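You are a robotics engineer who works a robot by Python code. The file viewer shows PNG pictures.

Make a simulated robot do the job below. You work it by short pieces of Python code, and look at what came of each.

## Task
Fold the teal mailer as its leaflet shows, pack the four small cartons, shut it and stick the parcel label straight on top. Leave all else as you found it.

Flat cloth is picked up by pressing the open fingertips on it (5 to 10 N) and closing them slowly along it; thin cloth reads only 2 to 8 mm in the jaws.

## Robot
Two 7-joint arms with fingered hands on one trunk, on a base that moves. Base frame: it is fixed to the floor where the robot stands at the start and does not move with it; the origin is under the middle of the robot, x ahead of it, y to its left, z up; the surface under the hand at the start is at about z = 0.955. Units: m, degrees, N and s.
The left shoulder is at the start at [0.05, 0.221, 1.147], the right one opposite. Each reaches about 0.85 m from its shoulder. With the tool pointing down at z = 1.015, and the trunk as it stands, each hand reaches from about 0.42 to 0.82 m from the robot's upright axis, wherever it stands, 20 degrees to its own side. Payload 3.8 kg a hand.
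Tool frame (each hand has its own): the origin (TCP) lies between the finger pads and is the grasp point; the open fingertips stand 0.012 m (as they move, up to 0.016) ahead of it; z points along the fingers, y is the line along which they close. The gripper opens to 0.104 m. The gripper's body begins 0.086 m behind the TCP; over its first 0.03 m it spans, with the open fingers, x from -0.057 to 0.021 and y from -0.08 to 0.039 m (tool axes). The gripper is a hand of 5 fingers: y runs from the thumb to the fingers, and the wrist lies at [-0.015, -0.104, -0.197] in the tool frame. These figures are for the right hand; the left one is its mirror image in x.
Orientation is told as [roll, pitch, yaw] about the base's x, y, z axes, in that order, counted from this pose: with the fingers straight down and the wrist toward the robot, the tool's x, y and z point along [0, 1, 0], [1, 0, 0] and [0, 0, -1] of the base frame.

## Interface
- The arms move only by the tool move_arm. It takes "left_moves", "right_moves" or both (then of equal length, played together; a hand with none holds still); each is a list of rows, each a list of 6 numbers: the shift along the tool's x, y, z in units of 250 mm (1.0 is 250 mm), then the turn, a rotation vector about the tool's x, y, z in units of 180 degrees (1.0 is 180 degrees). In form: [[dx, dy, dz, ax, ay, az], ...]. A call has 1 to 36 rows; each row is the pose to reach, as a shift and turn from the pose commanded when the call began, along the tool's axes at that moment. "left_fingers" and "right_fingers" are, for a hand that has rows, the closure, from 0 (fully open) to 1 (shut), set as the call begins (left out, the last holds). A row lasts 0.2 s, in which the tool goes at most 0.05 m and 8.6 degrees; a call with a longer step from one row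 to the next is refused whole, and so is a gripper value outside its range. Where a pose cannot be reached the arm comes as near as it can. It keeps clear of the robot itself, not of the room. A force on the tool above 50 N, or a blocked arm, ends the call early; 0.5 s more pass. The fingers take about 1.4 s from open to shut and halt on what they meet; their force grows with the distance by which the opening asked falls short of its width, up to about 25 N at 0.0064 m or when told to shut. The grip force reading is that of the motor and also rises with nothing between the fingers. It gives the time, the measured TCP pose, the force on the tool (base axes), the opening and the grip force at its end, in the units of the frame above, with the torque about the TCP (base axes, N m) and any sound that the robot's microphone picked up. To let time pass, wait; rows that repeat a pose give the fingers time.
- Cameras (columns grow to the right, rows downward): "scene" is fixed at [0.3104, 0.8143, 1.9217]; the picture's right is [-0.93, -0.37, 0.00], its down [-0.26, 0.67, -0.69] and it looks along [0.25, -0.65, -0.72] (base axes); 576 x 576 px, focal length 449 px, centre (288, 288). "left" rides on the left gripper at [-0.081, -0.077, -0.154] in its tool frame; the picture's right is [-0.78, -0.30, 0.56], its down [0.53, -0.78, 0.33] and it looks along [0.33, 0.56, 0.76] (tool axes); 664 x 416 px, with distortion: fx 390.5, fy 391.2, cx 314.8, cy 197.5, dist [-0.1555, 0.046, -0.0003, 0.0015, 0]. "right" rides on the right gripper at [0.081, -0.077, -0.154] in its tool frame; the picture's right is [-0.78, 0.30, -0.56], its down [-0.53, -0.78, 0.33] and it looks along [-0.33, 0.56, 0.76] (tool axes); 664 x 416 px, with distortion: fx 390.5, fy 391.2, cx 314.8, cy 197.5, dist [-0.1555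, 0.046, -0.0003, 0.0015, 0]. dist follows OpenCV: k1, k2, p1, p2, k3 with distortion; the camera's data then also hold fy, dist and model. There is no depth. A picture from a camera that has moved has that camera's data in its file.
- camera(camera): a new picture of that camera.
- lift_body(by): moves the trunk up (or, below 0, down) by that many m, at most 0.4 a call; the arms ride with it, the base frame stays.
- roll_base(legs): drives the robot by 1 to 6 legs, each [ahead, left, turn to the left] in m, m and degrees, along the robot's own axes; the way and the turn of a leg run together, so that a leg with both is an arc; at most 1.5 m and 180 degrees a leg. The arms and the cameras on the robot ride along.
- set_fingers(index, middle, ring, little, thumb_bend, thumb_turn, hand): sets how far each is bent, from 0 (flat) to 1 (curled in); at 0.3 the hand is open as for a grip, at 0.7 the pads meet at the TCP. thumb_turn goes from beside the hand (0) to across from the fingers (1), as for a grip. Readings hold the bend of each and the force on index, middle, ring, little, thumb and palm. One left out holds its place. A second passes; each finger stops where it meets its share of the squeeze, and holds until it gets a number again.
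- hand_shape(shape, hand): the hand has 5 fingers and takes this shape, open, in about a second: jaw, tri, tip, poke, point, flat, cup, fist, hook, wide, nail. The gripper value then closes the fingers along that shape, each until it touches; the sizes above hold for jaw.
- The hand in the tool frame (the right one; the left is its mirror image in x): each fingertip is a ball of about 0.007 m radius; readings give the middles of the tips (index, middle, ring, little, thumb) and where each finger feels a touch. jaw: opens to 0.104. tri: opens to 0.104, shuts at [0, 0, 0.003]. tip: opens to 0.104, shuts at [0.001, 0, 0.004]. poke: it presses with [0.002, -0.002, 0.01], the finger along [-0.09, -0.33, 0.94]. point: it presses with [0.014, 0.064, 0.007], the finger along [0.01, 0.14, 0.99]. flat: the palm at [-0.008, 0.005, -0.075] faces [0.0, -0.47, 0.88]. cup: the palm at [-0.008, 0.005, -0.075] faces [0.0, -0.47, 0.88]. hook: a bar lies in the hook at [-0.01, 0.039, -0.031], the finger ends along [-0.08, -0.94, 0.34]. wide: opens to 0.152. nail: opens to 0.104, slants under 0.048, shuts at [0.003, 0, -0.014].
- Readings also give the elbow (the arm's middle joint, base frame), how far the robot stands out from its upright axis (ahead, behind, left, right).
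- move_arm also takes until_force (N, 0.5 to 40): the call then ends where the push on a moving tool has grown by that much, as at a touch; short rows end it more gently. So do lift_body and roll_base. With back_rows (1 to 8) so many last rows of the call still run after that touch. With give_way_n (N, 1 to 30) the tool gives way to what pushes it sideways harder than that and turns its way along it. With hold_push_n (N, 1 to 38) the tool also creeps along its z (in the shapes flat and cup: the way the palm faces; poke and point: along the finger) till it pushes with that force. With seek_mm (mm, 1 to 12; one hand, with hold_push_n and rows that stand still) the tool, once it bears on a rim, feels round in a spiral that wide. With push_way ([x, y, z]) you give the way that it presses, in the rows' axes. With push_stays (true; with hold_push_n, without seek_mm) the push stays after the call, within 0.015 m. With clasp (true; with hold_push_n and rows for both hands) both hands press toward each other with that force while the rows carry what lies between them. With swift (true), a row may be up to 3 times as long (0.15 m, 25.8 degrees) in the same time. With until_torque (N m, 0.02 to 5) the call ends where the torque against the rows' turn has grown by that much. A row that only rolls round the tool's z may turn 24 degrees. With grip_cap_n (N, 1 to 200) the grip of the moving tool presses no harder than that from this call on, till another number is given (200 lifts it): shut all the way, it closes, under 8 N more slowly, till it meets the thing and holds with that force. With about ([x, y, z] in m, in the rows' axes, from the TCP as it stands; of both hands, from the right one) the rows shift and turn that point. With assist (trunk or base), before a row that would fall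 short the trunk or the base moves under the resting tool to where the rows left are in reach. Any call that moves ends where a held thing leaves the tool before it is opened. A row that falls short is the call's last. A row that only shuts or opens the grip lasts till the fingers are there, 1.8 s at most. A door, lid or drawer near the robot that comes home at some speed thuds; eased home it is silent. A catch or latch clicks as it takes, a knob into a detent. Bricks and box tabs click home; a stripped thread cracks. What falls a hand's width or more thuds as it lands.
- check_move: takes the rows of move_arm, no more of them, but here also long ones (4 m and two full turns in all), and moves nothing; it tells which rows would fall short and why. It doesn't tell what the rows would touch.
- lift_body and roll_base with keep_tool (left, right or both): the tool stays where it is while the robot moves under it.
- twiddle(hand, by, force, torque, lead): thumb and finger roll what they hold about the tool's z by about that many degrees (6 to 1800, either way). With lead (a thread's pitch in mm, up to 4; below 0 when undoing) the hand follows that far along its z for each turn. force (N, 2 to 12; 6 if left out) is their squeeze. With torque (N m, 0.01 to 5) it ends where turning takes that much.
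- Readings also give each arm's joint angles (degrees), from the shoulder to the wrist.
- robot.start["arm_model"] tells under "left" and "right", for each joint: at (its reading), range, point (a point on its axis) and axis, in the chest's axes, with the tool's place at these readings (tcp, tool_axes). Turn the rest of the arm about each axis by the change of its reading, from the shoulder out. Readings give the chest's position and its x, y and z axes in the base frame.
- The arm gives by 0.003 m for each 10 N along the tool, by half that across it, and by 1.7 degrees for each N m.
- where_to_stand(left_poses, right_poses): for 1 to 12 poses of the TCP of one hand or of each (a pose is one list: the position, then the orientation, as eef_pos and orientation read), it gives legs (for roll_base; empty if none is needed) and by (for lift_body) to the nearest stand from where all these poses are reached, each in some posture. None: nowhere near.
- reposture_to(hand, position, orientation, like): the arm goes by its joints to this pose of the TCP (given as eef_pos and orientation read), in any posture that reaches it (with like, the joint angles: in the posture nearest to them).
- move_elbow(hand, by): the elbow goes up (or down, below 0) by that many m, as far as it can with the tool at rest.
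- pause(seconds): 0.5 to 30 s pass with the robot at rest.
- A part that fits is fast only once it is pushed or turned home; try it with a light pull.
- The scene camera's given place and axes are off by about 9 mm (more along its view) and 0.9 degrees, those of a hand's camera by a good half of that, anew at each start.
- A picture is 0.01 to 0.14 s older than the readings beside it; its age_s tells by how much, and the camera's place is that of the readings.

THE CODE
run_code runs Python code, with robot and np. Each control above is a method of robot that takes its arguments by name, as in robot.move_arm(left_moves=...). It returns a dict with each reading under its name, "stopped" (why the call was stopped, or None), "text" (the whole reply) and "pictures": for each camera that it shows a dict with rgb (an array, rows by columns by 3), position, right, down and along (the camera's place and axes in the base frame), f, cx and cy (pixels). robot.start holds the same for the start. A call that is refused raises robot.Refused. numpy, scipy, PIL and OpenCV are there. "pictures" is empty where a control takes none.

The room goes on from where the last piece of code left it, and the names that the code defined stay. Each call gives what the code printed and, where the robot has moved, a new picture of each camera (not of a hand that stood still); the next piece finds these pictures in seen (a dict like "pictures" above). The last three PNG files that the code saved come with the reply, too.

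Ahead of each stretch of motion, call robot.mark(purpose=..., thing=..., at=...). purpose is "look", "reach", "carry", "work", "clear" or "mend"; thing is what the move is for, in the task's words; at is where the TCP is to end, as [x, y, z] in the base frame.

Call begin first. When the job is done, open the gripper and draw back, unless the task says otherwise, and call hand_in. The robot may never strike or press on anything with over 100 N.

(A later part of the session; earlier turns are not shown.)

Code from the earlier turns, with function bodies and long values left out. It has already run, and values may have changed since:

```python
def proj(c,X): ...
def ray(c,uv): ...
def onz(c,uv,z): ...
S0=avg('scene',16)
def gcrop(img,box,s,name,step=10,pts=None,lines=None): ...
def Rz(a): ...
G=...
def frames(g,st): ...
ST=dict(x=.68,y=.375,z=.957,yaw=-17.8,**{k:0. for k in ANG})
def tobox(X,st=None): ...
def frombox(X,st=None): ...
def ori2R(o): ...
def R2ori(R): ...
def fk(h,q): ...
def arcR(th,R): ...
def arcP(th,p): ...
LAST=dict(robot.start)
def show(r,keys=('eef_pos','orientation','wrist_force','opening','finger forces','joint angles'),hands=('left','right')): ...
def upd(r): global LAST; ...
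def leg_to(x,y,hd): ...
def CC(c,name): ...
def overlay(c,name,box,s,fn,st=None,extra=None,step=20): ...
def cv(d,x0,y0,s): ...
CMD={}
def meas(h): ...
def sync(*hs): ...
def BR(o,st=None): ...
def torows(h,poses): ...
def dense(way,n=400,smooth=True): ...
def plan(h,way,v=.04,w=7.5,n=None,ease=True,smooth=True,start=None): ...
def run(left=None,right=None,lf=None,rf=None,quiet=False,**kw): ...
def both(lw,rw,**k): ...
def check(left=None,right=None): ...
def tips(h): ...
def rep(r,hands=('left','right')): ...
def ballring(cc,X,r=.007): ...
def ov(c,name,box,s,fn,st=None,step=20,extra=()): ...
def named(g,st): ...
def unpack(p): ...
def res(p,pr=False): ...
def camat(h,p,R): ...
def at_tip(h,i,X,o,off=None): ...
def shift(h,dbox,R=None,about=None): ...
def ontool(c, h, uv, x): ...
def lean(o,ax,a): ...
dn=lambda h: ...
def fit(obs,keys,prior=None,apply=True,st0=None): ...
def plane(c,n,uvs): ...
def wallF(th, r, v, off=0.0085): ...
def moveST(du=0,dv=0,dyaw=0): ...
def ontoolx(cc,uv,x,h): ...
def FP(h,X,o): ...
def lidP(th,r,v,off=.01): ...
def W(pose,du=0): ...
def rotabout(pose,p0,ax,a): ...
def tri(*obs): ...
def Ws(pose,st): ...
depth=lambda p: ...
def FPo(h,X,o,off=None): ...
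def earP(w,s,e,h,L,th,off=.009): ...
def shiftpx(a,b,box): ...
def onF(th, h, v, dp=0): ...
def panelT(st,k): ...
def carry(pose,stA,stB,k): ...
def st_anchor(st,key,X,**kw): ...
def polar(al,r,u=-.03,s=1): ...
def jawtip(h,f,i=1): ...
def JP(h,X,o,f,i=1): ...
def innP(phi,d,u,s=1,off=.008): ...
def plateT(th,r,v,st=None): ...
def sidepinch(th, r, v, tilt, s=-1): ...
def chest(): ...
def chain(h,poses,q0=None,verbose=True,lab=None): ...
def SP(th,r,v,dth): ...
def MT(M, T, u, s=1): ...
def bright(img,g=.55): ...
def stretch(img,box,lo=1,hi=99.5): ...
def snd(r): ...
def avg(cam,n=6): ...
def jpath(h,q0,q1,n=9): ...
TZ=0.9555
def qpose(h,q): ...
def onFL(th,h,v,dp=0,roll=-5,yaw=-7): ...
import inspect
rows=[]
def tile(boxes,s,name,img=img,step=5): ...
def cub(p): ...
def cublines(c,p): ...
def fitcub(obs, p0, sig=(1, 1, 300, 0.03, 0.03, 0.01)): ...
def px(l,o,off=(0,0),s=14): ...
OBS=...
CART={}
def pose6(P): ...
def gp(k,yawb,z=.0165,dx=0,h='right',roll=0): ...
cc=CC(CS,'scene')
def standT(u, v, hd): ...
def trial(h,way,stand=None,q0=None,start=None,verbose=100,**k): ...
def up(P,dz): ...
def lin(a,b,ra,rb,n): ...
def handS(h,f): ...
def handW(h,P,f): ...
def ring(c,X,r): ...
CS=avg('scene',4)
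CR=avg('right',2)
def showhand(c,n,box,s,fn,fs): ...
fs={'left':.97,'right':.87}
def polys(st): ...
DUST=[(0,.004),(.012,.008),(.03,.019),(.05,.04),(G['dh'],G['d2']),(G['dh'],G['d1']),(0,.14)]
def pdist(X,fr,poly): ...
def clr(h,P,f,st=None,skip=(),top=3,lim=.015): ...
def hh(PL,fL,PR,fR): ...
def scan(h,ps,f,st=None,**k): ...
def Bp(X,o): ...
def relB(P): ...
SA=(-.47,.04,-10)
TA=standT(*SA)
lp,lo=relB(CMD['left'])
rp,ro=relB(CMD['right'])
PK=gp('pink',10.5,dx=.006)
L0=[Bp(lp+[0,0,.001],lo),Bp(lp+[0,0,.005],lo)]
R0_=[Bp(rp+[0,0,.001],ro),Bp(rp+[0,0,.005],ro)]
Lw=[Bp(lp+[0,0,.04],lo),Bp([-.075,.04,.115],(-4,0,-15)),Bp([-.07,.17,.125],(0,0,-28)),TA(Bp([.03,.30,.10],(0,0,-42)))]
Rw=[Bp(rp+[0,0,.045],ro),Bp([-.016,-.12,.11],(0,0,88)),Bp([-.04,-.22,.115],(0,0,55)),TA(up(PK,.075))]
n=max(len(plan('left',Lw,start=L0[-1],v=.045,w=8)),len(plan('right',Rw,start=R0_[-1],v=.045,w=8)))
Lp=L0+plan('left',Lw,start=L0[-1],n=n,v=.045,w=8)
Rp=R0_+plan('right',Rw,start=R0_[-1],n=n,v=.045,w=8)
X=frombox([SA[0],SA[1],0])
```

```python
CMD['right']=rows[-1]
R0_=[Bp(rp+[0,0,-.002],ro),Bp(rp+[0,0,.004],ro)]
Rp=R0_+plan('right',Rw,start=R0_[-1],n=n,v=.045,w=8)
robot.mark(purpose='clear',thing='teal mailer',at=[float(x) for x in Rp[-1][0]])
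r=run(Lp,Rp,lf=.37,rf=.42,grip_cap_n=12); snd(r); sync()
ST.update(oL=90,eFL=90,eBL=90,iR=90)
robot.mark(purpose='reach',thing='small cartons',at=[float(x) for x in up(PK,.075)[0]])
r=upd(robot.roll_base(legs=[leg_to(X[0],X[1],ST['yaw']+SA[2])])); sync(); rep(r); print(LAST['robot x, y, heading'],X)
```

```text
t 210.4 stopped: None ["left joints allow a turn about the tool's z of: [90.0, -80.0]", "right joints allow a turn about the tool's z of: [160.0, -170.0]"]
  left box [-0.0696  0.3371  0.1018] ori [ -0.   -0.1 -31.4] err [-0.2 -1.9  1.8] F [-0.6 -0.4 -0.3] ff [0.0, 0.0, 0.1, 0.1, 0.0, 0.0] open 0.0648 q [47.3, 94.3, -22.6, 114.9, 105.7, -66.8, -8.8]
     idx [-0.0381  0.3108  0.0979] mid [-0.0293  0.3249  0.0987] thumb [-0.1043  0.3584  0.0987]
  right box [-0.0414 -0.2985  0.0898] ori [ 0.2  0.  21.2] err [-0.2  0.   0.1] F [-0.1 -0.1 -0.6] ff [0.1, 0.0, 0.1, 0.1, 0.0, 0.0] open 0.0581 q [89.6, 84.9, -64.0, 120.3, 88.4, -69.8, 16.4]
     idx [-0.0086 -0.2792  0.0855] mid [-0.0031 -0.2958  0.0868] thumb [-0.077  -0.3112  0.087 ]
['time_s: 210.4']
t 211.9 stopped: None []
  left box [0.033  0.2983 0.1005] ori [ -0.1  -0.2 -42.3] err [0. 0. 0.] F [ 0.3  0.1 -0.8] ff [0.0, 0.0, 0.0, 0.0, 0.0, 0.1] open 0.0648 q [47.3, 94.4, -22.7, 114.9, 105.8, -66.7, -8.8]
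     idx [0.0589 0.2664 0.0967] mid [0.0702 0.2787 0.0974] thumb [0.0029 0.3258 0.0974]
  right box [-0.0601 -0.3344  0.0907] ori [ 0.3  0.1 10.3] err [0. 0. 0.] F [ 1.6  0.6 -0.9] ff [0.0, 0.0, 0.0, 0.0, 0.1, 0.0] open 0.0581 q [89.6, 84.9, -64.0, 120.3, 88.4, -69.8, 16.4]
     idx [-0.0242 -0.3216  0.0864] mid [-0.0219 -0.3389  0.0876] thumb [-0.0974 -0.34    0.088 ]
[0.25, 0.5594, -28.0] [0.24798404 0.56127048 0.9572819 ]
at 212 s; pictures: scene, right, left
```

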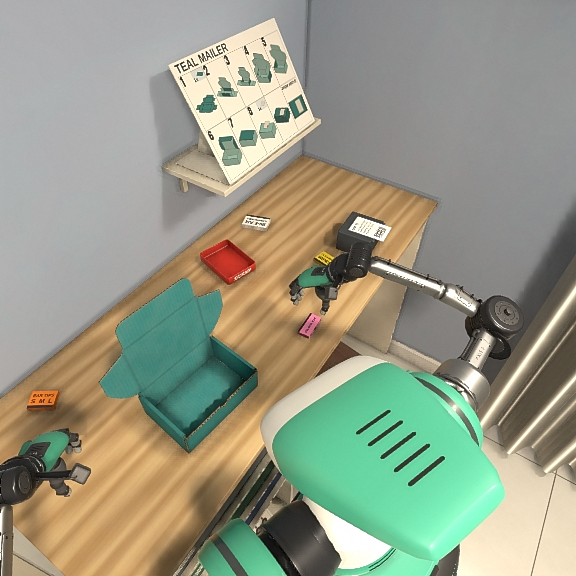

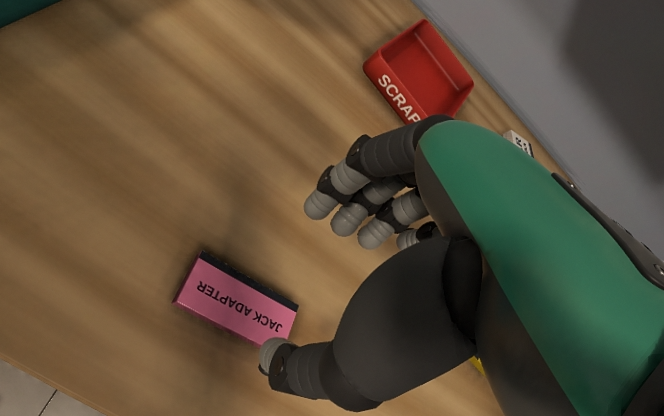

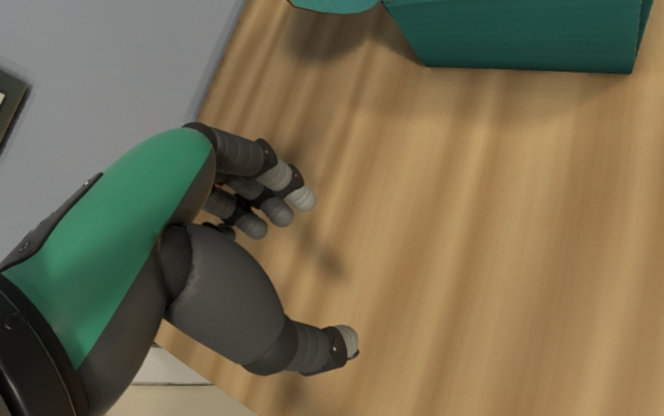

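```python
CS=avg('scene',10);CR=avg('right',3);CL=avg('left',3)
gcrop(bright(CS['rgb'],.6),(95,270,265,460),7,'a.png',10)
ov(CS,'scene',(95,270,265,460),7,'b.png')
gcrop(CR['rgb'],(150,180,400,400),4,'c.png',20,lines=cublines(CC(CR,'right'),CART['pink']))
print(LAST['right_fingertips'],LAST['left_fingertips'])
```

```text
Traceback (most recent call last):
  File "code11", line 6, in overlay
    for k,o in outlines(G,st or ST).items():
               ~~~~~~~~^^^^^^^^^^^^
  File "code6", line 61, in outlines
    f=frames(g,st); return {k:np.array([pp(f[k],p) for p in q+[q[0]]]) for k,q in polys(g).items()}
                                                                                  ~~~~~^^^
  File "code145", line 2, in polys
    f=frames(G,st); g=G; P={}
  File "code6", line 15, in frames
    R=Rz(st['yaw'])@Ry(st.get('pitch',0))@Rx(st.get('roll',0)); f={}
         ~~^^^^^^^
KeyError: 'yaw'
at 212 s; pictures: a.png
```

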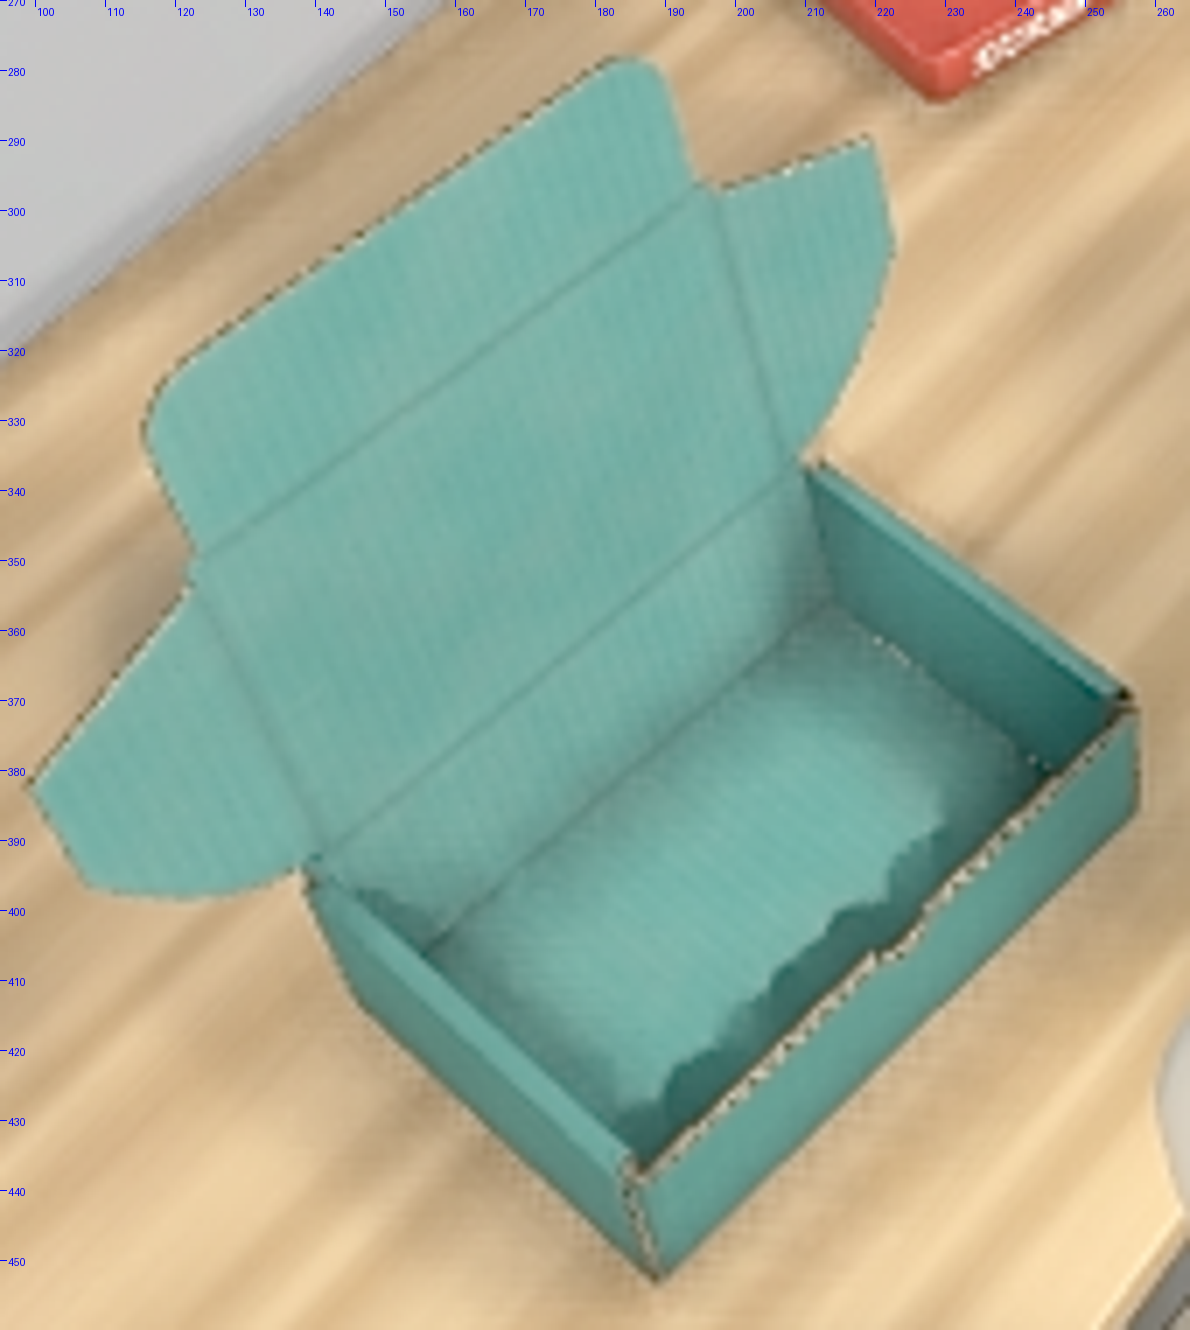

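```python
def polys(g):
    P={}; rect=lambda a0,a1,b:[(a0,-b),(a1,-b),(a1,b),(a0,b)]
    P['base']=rect(-g['a'],g['a'],g['b']); P['F']=rect(0,g['hf'],g['be']); P['B']=rect(0,g['hb'],g['be']); P['lid']=rect(0,g['ll'],g['bl'])
    P['T']=[(0,-g['bt']),(g['ht']-.018,-g['bt']),(g['ht']-.005,-g['bt']+.005),(g['ht'],-g['bt']+.018),(g['ht'],g['bt']-.018),(g['ht']-.005,g['bt']-.005),(g['ht']-.018,g['bt']),(0,g['bt'])]
    for s in 'LR':
        P['o'+s]=rect(0,g['ho'],g['ao']); P['s'+s]=rect(0,g['ws'],g['ai']); P['i'+s]=rect(0,g['hi'],g['ai']); P['d'+s]=list(DUST)
    return P
def clr(h,P,f,st=None,skip=(),top=3,lim=.015):
    X,r,N=handW(h,P,f); out={}; F=frames(G,st or ST)
    for k,poly in polys(G).items():
        d=pdist(X,F[k],np.array(poly))-r-.0009
        for di,n in zip(d,N):
            if di<lim and (k,n) not in skip and k not in skip and di<out.get((k,n),1): out[(k,n)]=di
    d=X[:,2]-r-TZ; i=np.argmin(d)
    if d[i]<lim and 'table' not in skip: out[('table',N[i])]=d[i]
    return [(k[0]+':'+k[1],round(float(v)*1000)) for k,v in sorted(out.items(),key=lambda t:t[1])[:top]]
o=cv({'d1L':(29,791),'d2L':(88,886),'d1R':(872,136),'d2R':(896,248),'baseFL':(657,1282),'baseFR':(1139,808),'baseBL':(358,1005),'topFL':(636,1187),'topFR':(1136,708),'lid1L':(186,572),'lid1R':(711,183),'outBL':(304,880),'outBR':(822,460)},95,270,7)
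oL=cv({'baseFL':(632,73),'baseBL':(425,66)},0,0,1)
fit([('scene',CS,o),('left',CL,oL)],['x','y','yaw','F','B','lid'])
fr=frames(G,ST); cc=CC(CS,'scene')
def onplane(c,uv,fr):
    d=ray(c,uv); O,e1,e2,nn=fr; t=((O-c['position'])@nn)/(d@nn); X=c['position']+d*t[:,None]-O; return np.stack([X@e1,X@e2],1)
print('dust L',onplane(cc,px([(29,791),(88,886),(140,899),(190,901),(250,890),(300,866),(186,592)],(95,270),s=7),fr['dL']).round(4))
print('dust R',onplane(cc,px([(872,136),(896,248),(880,315),(858,375),(830,420),(800,455),(720,190)],(95,270),s=7),fr['dR']).round(4))
print('tuck',onplane(cc,px([(196,553),(141,437),(152,395),(185,358),(400,208),(610,60),(645,58),(667,85),(696,185)],(95,270),s=7),fr['T']).round(4))
ov(CS,'scene',(95,270,265,460),7,'b.png')
gcrop(CR['rgb'],(150,180,400,400),4,'c.png',20,lines=cublines(CC(CR,'right'),CART['pink']))
print(LAST['right_fingertips'],LAST['left_fingertips'])
```

```text
fit rms 0.60 {'x': '0.6817+-0.0006', 'y': '0.3808+-0.0004', 'yaw': '-18.6+-0.2', 'F': '86.3+-0.9', 'B': '87.8+-1.7', 'lid': '-3.6+-2.9'}
dust L [[0.0655 0.1118]
 [0.065  0.0637]
 [0.0545 0.0442]
 [0.0425 0.0286]
 [0.0257 0.0142]
 [0.0091 0.0076]
 [0.0027 0.1383]]
dust R [[0.0655 0.1151]
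 [0.0647 0.0619]
 [0.0517 0.039 ]
 [0.0368 0.0208]
 [0.0209 0.0113]
 [0.0054 0.0068]
 [0.0032 0.1385]]
tuck [[ 0.0052  0.095 ]
 [ 0.0549  0.0945]
 [ 0.0654  0.0869]
 [ 0.0696  0.0745]
 [ 0.0691  0.0007]
 [ 0.0692 -0.0783]
 [ 0.0615 -0.09  ]
 [ 0.0468 -0.0948]
 [ 0.0036 -0.0949]]
[[0.0061, 0.0376, 0.0043], [-0.0113, 0.0367, 0.003], [-0.0272, 0.0369, -0.0007], [-0.0432, 0.0398, -0.0124], [0.0011, -0.0377, 0.0028]] [[-0.0061, 0.0406, 0.004], [0.0105, 0.0407, 0.0032], [0.0278, 0.039, -0.0004], [0.0421, 0.04, -0.0114], [0.0001, -0.0408, 0.003]]
at 212 s; pictures: b.png, c.png
```

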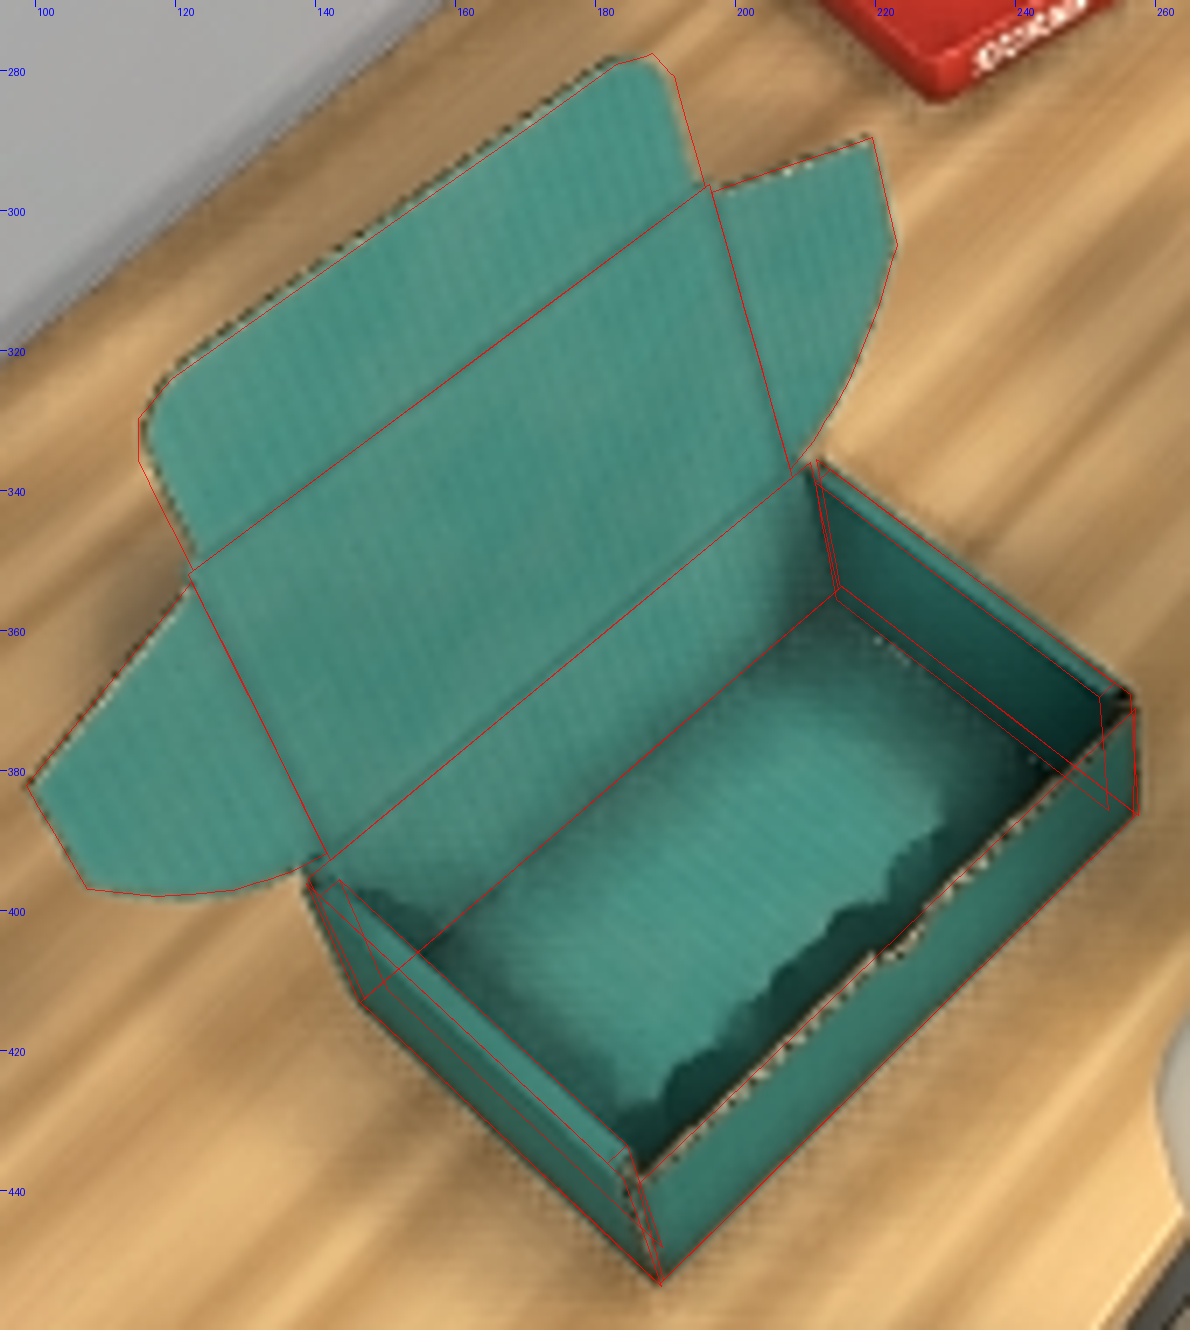

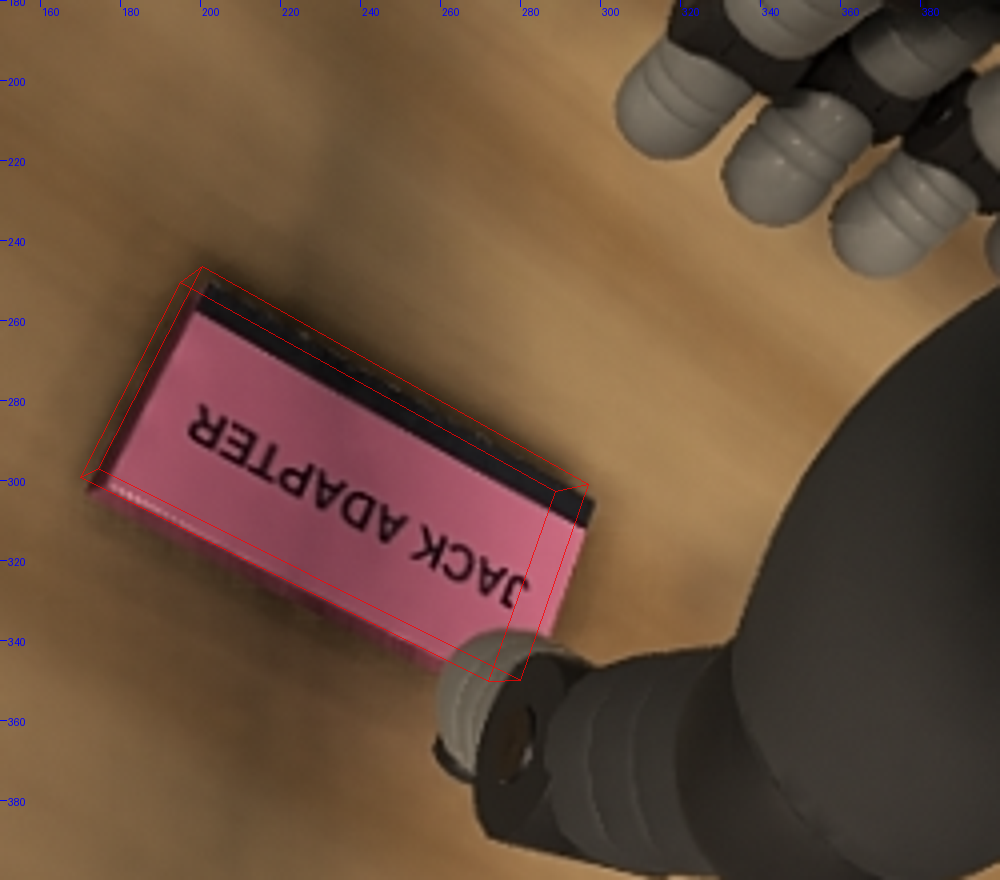

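```python
ST.update(B=84.8,lid=0); G['ht']=.069; G['bt']=.095
DUST=[(0,.005),(.009,.0072),(.021,.0115),(.037,.022),(.052,.040),(G['dh'],G['d2']),(G['dh'],G['d1']),(0,.139)]
src=inspect.getsource(handS).replace('bulge=.004*4*f*(1-f)','bulge=0'); exec(src)
CART['pink'][:2]+=[-.001,-.0015]
def gk(k,yaw_hint,h,z=.012,dx=.002):
    c=CART[k]; yb=c[2]-ST['yaw']; y=yb+90*np.round((yaw_hint-yb)/90); R=BR((0,0,y))
    return (np.array([c[0],c[1],TZ+z])+R@np.array([dx if h=='right' else -dx,0,0]),R)
PK=gk('pink',10,'right'); OR=gk('orange',-48,'left'); print(relB(PK),relB(OR))
Lp=plan('left',[Bp([.16,.285,.095],(0,0,-45)),up(OR,.05)],v=.045)
Rp=plan('right',[up(PK,.035),PK],n=len(Lp))
scan('left',Lp,.37,lim=.03); check(Lp,Rp)
robot.mark(purpose='reach',thing='pink and orange cartons',at=[float(x) for x in PK[0]])
r=run(Lp,Rp)
CL=avg('left',3); gcrop(CL['rgb'],(270,160,520,380),4,'c.png',20,lines=cublines(CC(CL,'left'),CART['orange']))
```

```text
(array([-0.05492648, -0.33908679,  0.0102181 ]), array([ 0.        ,  0.        , 11.23273119])) (array([0.28197957, 0.24583629, 0.0102181 ]), array([  0.        ,   0.        , -47.15466772]))
check: every row is in reach
left fingertips at the last pose, as now bent (base frame): [[1.036, 0.484, 1.015], [1.052, 0.491, 1.015], [1.067, 0.498, 1.019], [1.08, 0.504, 1.031], [1.008, 0.561, 1.016]]
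right fingertips at the last pose, as now bent (base frame): [[0.557, 0.078, 0.963], [0.555, 0.061, 0.964], [0.553, 0.045, 0.967], [0.554, 0.029, 0.979], [0.482, 0.082, 0.964]]
t 214.5 stopped: None ['right_touch: [-, -, -, -, [0.0045, -0.0421, 0.0116]]', "left joints allow a turn about the tool's z of: [0.0, -110.0]", "right joints allow a turn about the tool's z of: [150.0, -180.0]"]
  left box [0.2807 0.2429 0.0583] ori [  0.1   0.1 -47.3] err [-1.3 -3.  -1.9] F [-0.   0.1 -0.7] ff [0.0, 0.0, 0.0, 0.1, 0.1, 0.0] open 0.0648 q [91.6, 27.8, -37.9, 29.5, 68.8, -80.2, -44.7]
     idx [0.3038 0.2089 0.0542] mid [0.316  0.22   0.0551] thumb [0.2532 0.2729 0.0554]
  right box [-0.0569 -0.3397  0.0086] ori [-0.1 -0.2 11.2] err [-2.  -0.6 -1.6] F [-0.1  1.1  1.7] ff [0.0, 0.0, 0.1, 0.0, 2.3, 0.1] open 0.0599 q [80.6, 88.2, -69.5, 123.3, 80.6, -57.1, 17.4]
     idx [-0.0212 -0.3264  0.0044] mid [-0.0187 -0.3437  0.0058] thumb [-0.0941 -0.3459  0.0057]
at 215 s; pictures: scene, right, left, c.png
```

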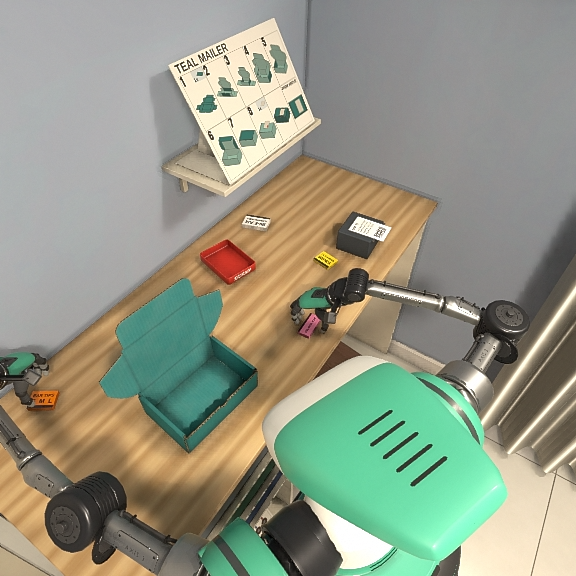

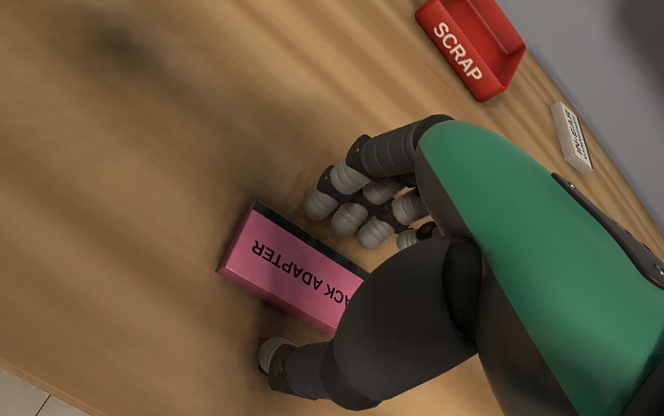

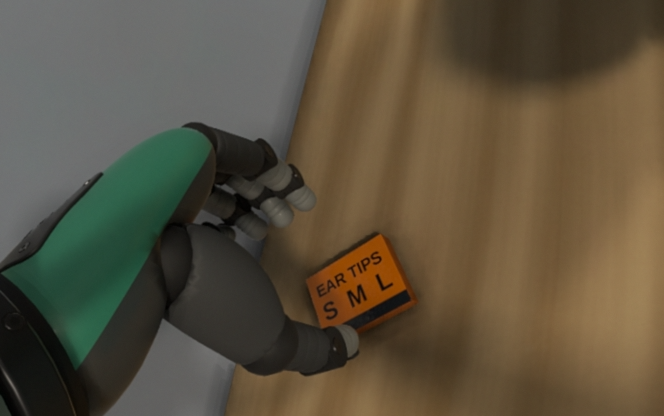

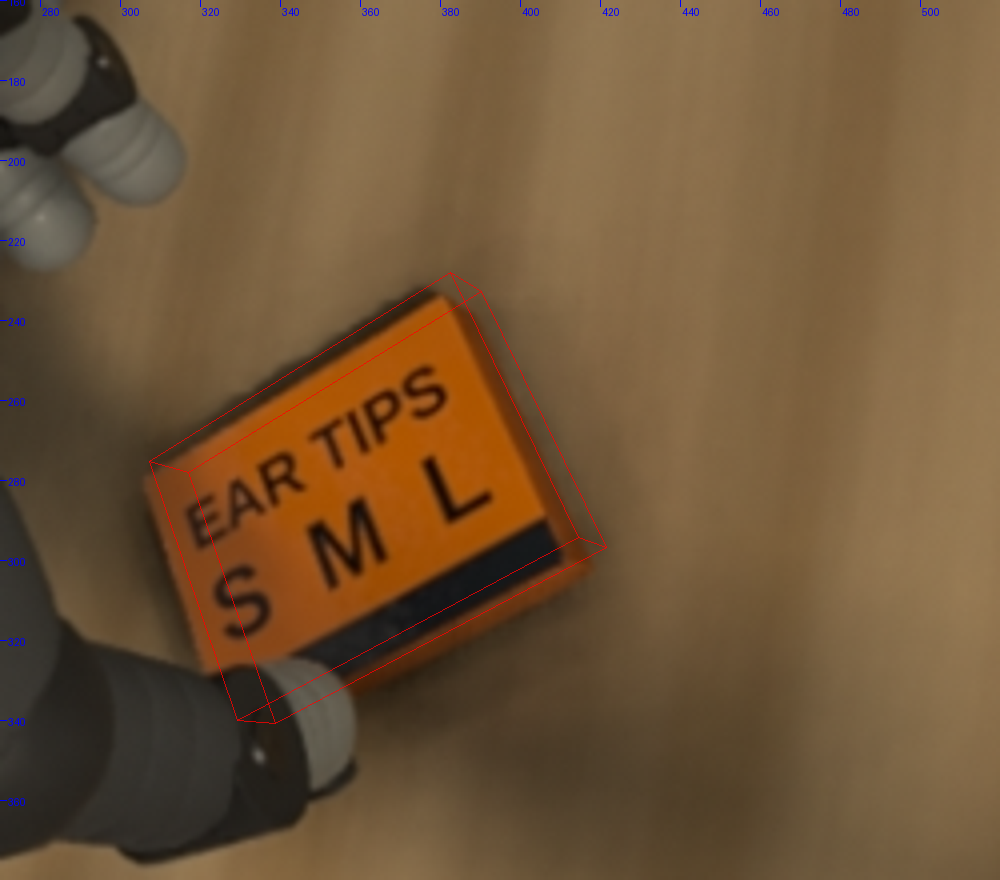

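```python
r=upd(robot.camera(camera='left')); 
print({k:r[k] for k in r if 'eef_pos' in k})
sync()
p,rms=fitcub([('scene',CS,*OBS['orange'],1.),('left',CL,px([(443,295),(563,562),(143,482)],(270,160),s=4),px([(595,570)],(270,160),s=4),1.)],CART['orange']); print(p.round(4),rms,CART['orange'].round(4)); CART['orange']=p
OR=gk('orange',-48,'left',z=.0118)
Lp=plan('left',[up(OR,.02),OR],v=.018); Rp=[up(CMD['right'],.0006)]*len(Lp); print(len(Lp))
robot.mark(purpose='reach',thing='pink and orange cartons',at=[float(x) for x in OR[0]])
r=run(Lp,Rp,rf=1,grip_cap_n=12)
```

```text
{}
[ 1.030000e+00  5.277000e-01 -1.560511e+02  5.910000e-02  4.410000e-02
  1.190000e-02] 0.8437320784309201 [ 1.029100e+00  5.249000e-01 -1.557103e+02  6.010000e-02  4.500000e-02
  1.120000e-02]
4
t 216.0 stopped: None ['right_touch: [[0.0058, 0.0128, 0.0044], [-0.0109, 0.0125, 0.0043], [-0.0279, 0.0119, 0.0012], -, [-0.0001, -0.0225, 0.0038]]', "left joints allow a turn about the tool's z of: [0.0, -110.0]", "right joints allow a turn about the tool's z of: [150.0, -180.0]"]
  left box [0.2814 0.2511 0.0123] ori [  0.1   0.1 -47.3] err [-0.6  2.3  2.3] F [ 0.3 -0.5  0. ] ff [0.0, 0.1, 0.0, 0.0, 0.0, 0.1] open 0.0648 q [86.2, 28.9, -36.5, 30.9, 69.3, -76.8, -46.7]
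     idx [0.3045 0.2171 0.0082] mid [0.3167 0.2283 0.0091] thumb [0.2539 0.2812 0.0094]
  right box [-0.0566 -0.3389  0.0104] ori [-0.1 -0.2 11.2] err [0.4 0.8 1.2] F [0.  0.  1.1] ff [1.2, 0.4, 1.5, 0.0, 3.2, 0.0] open 0.0273 q [80.7, 88.1, -69.4, 123.3, 80.7, -57.3, 17.4]
     idx [-0.0402 -0.3301  0.0064] mid [-0.036  -0.3466  0.0064] thumb [-0.084  -0.3448  0.0066]
at 216 s; pictures: scene, right, left
```

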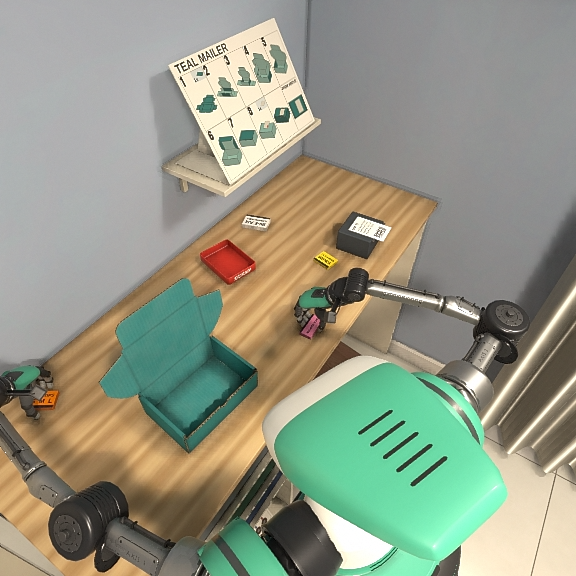

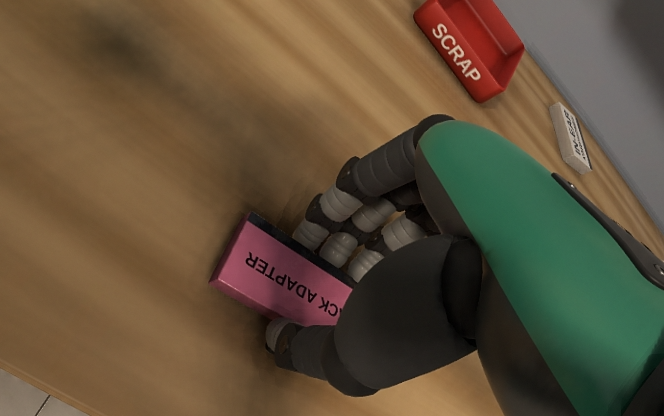

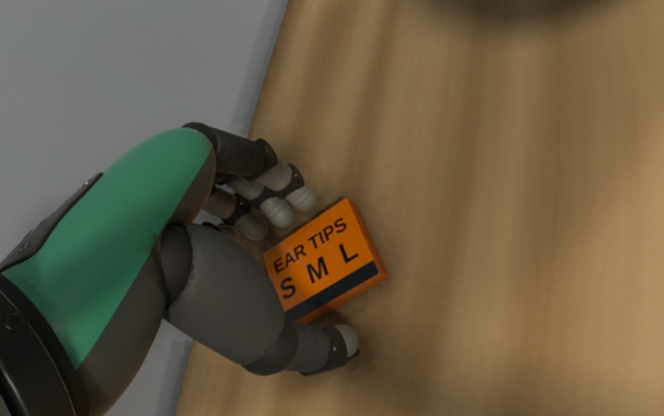

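```python
sync()
for v in (.04,.045,.05):
    for pit in (0,5):
        print(v,pit,'R',clr('right',Bp([.003,-v,.0125],(0,pit,90)),.56,skip=('base','table')),'L',clr('left',Bp([.003,v,.0125],(0,pit,-90)),.47,skip=('base','table')))
Rw=[up(CMD['right'],.04),Bp([-.045,-.27,.10],(0,0,30)),Bp([-.015,-.14,.115],(0,2,72)),Bp([-.002,-.052,.10],(0,3,90)),Bp([0,-.043,.055],(0,3,90)),Bp([0,-.043,.02],(0,3,90))]
Rp=plan('right',Rw,v=.045,w=8); print(len(Rp)); scan('right',Rp,.7); check(None,Rp)
```

```text
0.04 0 R [('iR:th', 4), ('sR:th', 5), ('oR:th', 11)] L [('iL:th', 2), ('sL:th', 4), ('oL:th', 10)]
0.04 5 R [('iR:th', 8), ('sR:th', 10)] L [('iL:th', 7), ('sL:th', 9), ('oL:th', 14)]
0.045 0 R [('iR:th', -1), ('sR:th', 1), ('oR:th', 6)] L [('iL:th', -3), ('sL:th', -1), ('oL:th', 5)]
0.045 5 R [('iR:th', 3), ('sR:th', 6), ('oR:th', 11)] L [('iL:th', 2), ('sL:th', 4), ('oL:th', 9)]
0.05 0 R [('iR:th', -6), ('sR:th', -4), ('oR:th', 1)] L [('iL:th', -8), ('sL:th', -5), ('oL:th', 0)]
0.05 5 R [('iR:th', -2), ('sR:th', 1), ('oR:th', 6)] L [('iL:th', -3), ('sL:th', 0), ('oL:th', 4)]
14
    right 12 [-0.    -0.043  0.042] [('iR:th', 12), ('sR:th', 12)]
    right 13 [-0.    -0.043  0.02 ] [('iR:th', 6), ('sR:th', 6), ('base:tip1', 7)]
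check: every row is in reach
right fingertips at the last pose, as now bent (base frame): [[0.667, 0.359, 0.972], [0.683, 0.353, 0.972], [0.698, 0.347, 0.975], [0.714, 0.348, 0.988], [0.658, 0.312, 0.975]]
at 216 s; pictures: scene
```

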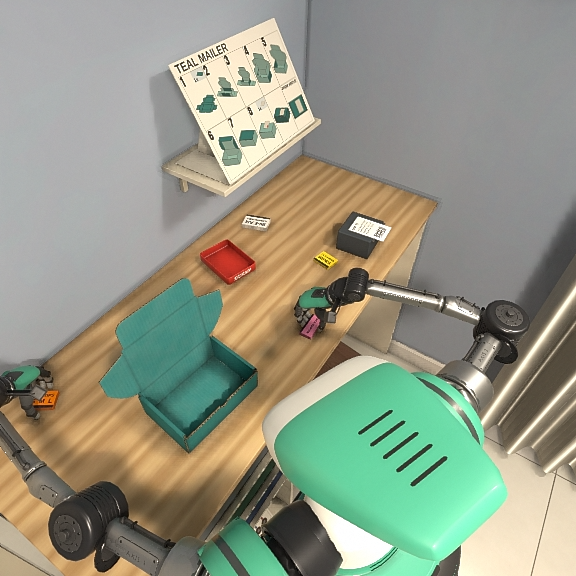

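```python
Rw=[up(CMD['right'],.04),Bp([-.045,-.27,.10],(0,0,30)),Bp([-.015,-.14,.115],(0,2,72)),Bp([-.002,-.052,.10],(0,2,90)),Bp([0,-.045,.055],(0,2,90)),Bp([0,-.045,.02],(0,2,90))]
Rp=[up(CMD['right'],.003)]+plan('right',Rw,v=.045,w=8,start=up(CMD['right'],.003))+[Bp([0,-.045,.013],(0,2,90))]
OR=gk('orange',-48,'left',z=.012)
Lp=[OR]
robot.mark(purpose='carry',thing='pink carton',at=[float(x) for x in Rp[-1][0]])
r=run(Lp,Rp,lf=1,grip_cap_n=12); snd(r); print(LAST['left_grip_force'] if 'left_grip_force' in LAST else '', LAST['right_grip_force'] if 'right_grip_force' in LAST else '')
```

```text
t 219.7 stopped: None ['left_touch: [[-0.006, 0.0214, 0.0038], [0.0098, 0.0191, 0.0032], [0.027, 0.0203, -0.0005], -, [0.0002, -0.0236, 0.0031]]', 'right_touch: [[0.007, 0.0147, 0.0056], [-0.0101, 0.0124, 0.0046], [-0.0266, 0.0124, 0.0017], -, [0.0, -0.0218, 0.0033]]', "left joints allow a turn about the tool's z of: [0.0, -110.0]", "right joints allow a turn about the tool's z of: [210.0, -130.0]"]
  left box [0.2831 0.2471 0.0106] ori [  0.   -0.5 -47.3] err [ 1.1 -1.7  0.4] F [-0.1 -0.4  0.2] ff [5.1, 3.8, 2.2, 0.0, 11.1, 0.0] open 0.0386 q [85.8, 29.3, -37.8, 31.9, 70.8, -76.1, -46.2]
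     idx [0.2964 0.2243 0.0064] mid [0.3064 0.235  0.0065] thumb [0.2637 0.2682 0.0077]
  right box [-0.003  -0.0435  0.0142] ori [-0.1  1.8 89.9] err [-3.   1.5  1.2] F [-0.8 -1.1  3.7] ff [9.2, 3.1, 2.2, 0.0, 12.9, 0.0] open 0.0245 q [85.7, 31.4, -70.3, 92.7, 102.7, -76.5, -40.9]
     idx [-0.0084 -0.0258  0.0096] mid [ 0.0073 -0.0245  0.0097] thumb [-0.0016 -0.0691  0.012 ]
['time_s: 219.7']
11.8 12.5
at 220 s; pictures: scene, right, left
```

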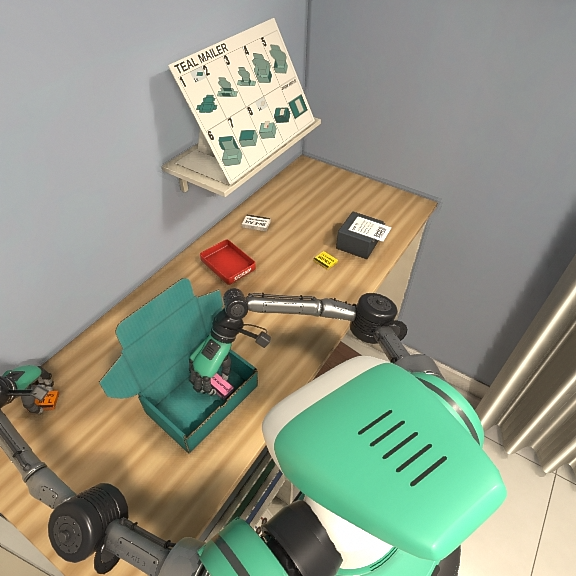

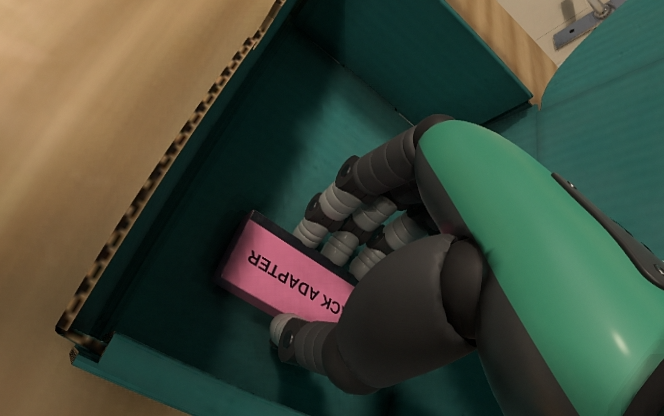

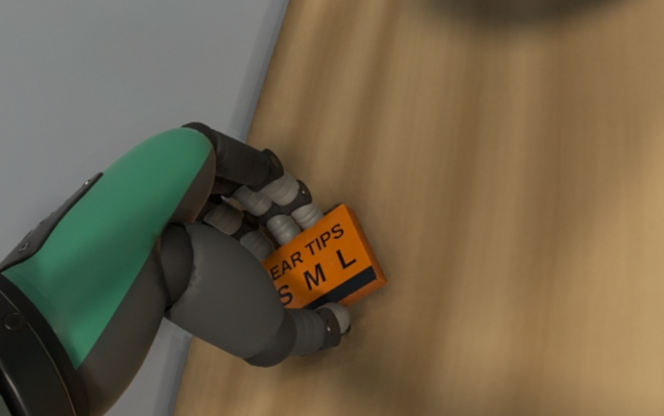

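```python
YE=gk('yellow',-4,'right',z=.0125); print(relB(YE))
r0=up(CMD['right'],.002)
Rw1=[Bp([0,-.043,.06],(0,2,90)),Bp([-.003,-.05,.105],(0,2,88)),Bp([-.012,-.10,.125],(0,2,78))]
Rw2=[Bp([-.01,-.22,.125],(0,0,50)),Bp([.02,-.42,.11],(0,0,15)),up(YE,.06)]
Ra=[r0]+plan('right',Rw1+Rw2,start=r0,v=.045,w=8)
l0=up(CMD['left'],.003)
Lw=[up(OR,.04),Bp([.17,.29,.10],(0,0,-52)),Bp([.02,.26,.12],(0,0,-68)),Bp([-.01,.14,.12],(0,0,-84)),Bp([0,.052,.10],(0,2,-90)),Bp([0,.045,.055],(0,2,-90)),Bp([0,.045,.021],(0,2,-90))]
La=[l0]+plan('left',Lw,start=l0,v=.045,w=8)+[Bp([0,.045,.0135],(0,2,-90))]
n=len(La); Ra=[r0]+plan('right',Rw1+Rw2,start=r0,v=.045,w=8,n=n-1); print(len(Ra),n)
scan('left',La,.57); scan('right',Ra,.53); print([round(hh(a,.57,b,.53),3) for a,b in zip(La,Ra)]); check(La,Ra)
```

```text
(array([ 0.06518876, -0.57541997,  0.0107181 ]), array([ 0.        ,  0.        , -3.55137991]))
18 17
    left 0 [0.282 0.249 0.013] [('table:tip1', 4)]
    left 14 [-0.     0.045  0.043] [('iL:th', 9), ('sL:th', 9), ('oL:th', 14)]
    left 15 [-0.     0.045  0.021] [('iL:th', 1), ('sL:th', 1), ('base:tip1', 8)]
    left 16 [-0.     0.045  0.013] [('base:tip1', 1), ('iL:th', 1), ('base:tip0', 1)]
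    right 0 [ 0.    -0.045  0.015] [('iR:th', 0), ('base:tip1', 2), ('base:tip0', 3)]
    right 1 [ 0.    -0.043  0.036] [('iR:th', 5), ('sR:th', 5), ('oR:th', 11)]
[0.273, 0.272, 0.275, 0.294, 0.337, 0.352, 0.357, 0.367, 0.385, 0.388, 0.391, 0.393, 0.382, 0.383, 0.418, 0.451, 0.479]
check: every row is in reach
left fingertips at the last pose, as now bent (base frame): [[0.682, 0.4, 0.967], [0.698, 0.396, 0.967], [0.714, 0.39, 0.971], [0.723, 0.368, 0.983], [0.705, 0.45, 0.97]]
right fingertips at the last pose, as now bent (base frame): [[0.58, -0.187, 1.024], [0.574, -0.203, 1.024], [0.567, -0.219, 1.027], [0.559, -0.231, 1.04], [0.536, -0.177, 1.025]]
at 220 s; pictures: scene
```

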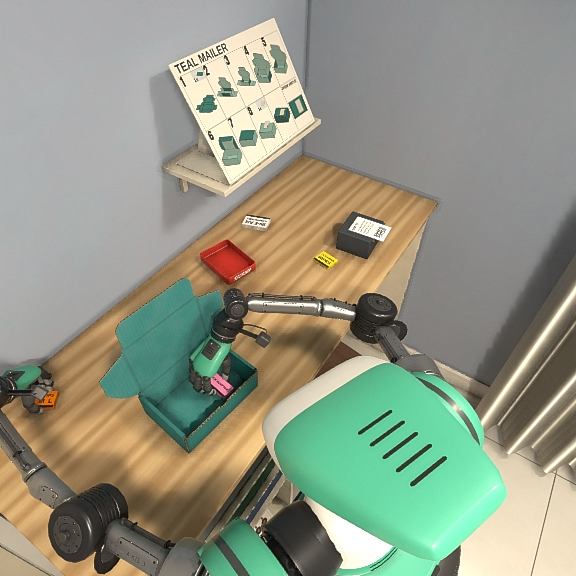

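```python
robot.mark(purpose='carry',thing='orange carton',at=[float(x) for x in La[-1][0]])
r=run(La,Ra,rf=.54); snd(r)
CR=avg('right',3); CS=avg('scene',4)
gcrop(CR['rgb'],(150,160,400,400),4,'c.png',20,lines=cublines(CC(CR,'right'),CART['yellow']))
print('dispenser',tobox(onz(CC(CS,'scene'),[(336,248),(367,259)],TZ)).round(3))
```

```text
t 223.8 stopped: None ['left_touch: [[-0.0071, 0.0207, 0.0032], [0.0097, 0.02, 0.0034], [0.0282, 0.0201, 0.0001], -, [-0.0006, -0.0241, 0.0018]]', "left joints allow a turn about the tool's z of: [150.0, -210.0]", "right joints allow a turn about the tool's z of: [110.0, -30.0]"]
  left box [0.0022 0.0434 0.0135] ori [  0.2   1.7 -89.9] err [ 2.2 -1.6  0. ] F [-0.3  0.8  1. ] ff [6.1, 3.6, 1.2, 0.1, 10.7, 0.0] open 0.0391 q [61.9, 41.2, -41.5, 108.4, 86.0, -86.7, -26.3]
     idx [-0.0034  0.0177  0.0083] mid [0.0119 0.0187 0.0099] thumb [0.0013 0.073  0.0115]
  right box [ 0.0639 -0.5751  0.0712] ori [ 0.2  0.1 -3.4] err [-1.3  0.4  0.5] F [ 0.4  0.1 -0.2] ff [0.0, 0.1, 0.0, 0.1, 0.0, 0.1] open 0.0474 q [92.2, 62.0, -63.9, 57.2, 84.5, -70.0, -13.6]
     idx [ 0.0955 -0.5704  0.0673] mid [ 0.0948 -0.5884  0.0668] thumb [ 0.0314 -0.5744  0.0667]
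['time_s: 223.8']
dispenser [[ 0.079 -0.652 -0.002]
 [-0.026 -0.674 -0.002]]
at 224 s; pictures: scene, right, left, c.png
```

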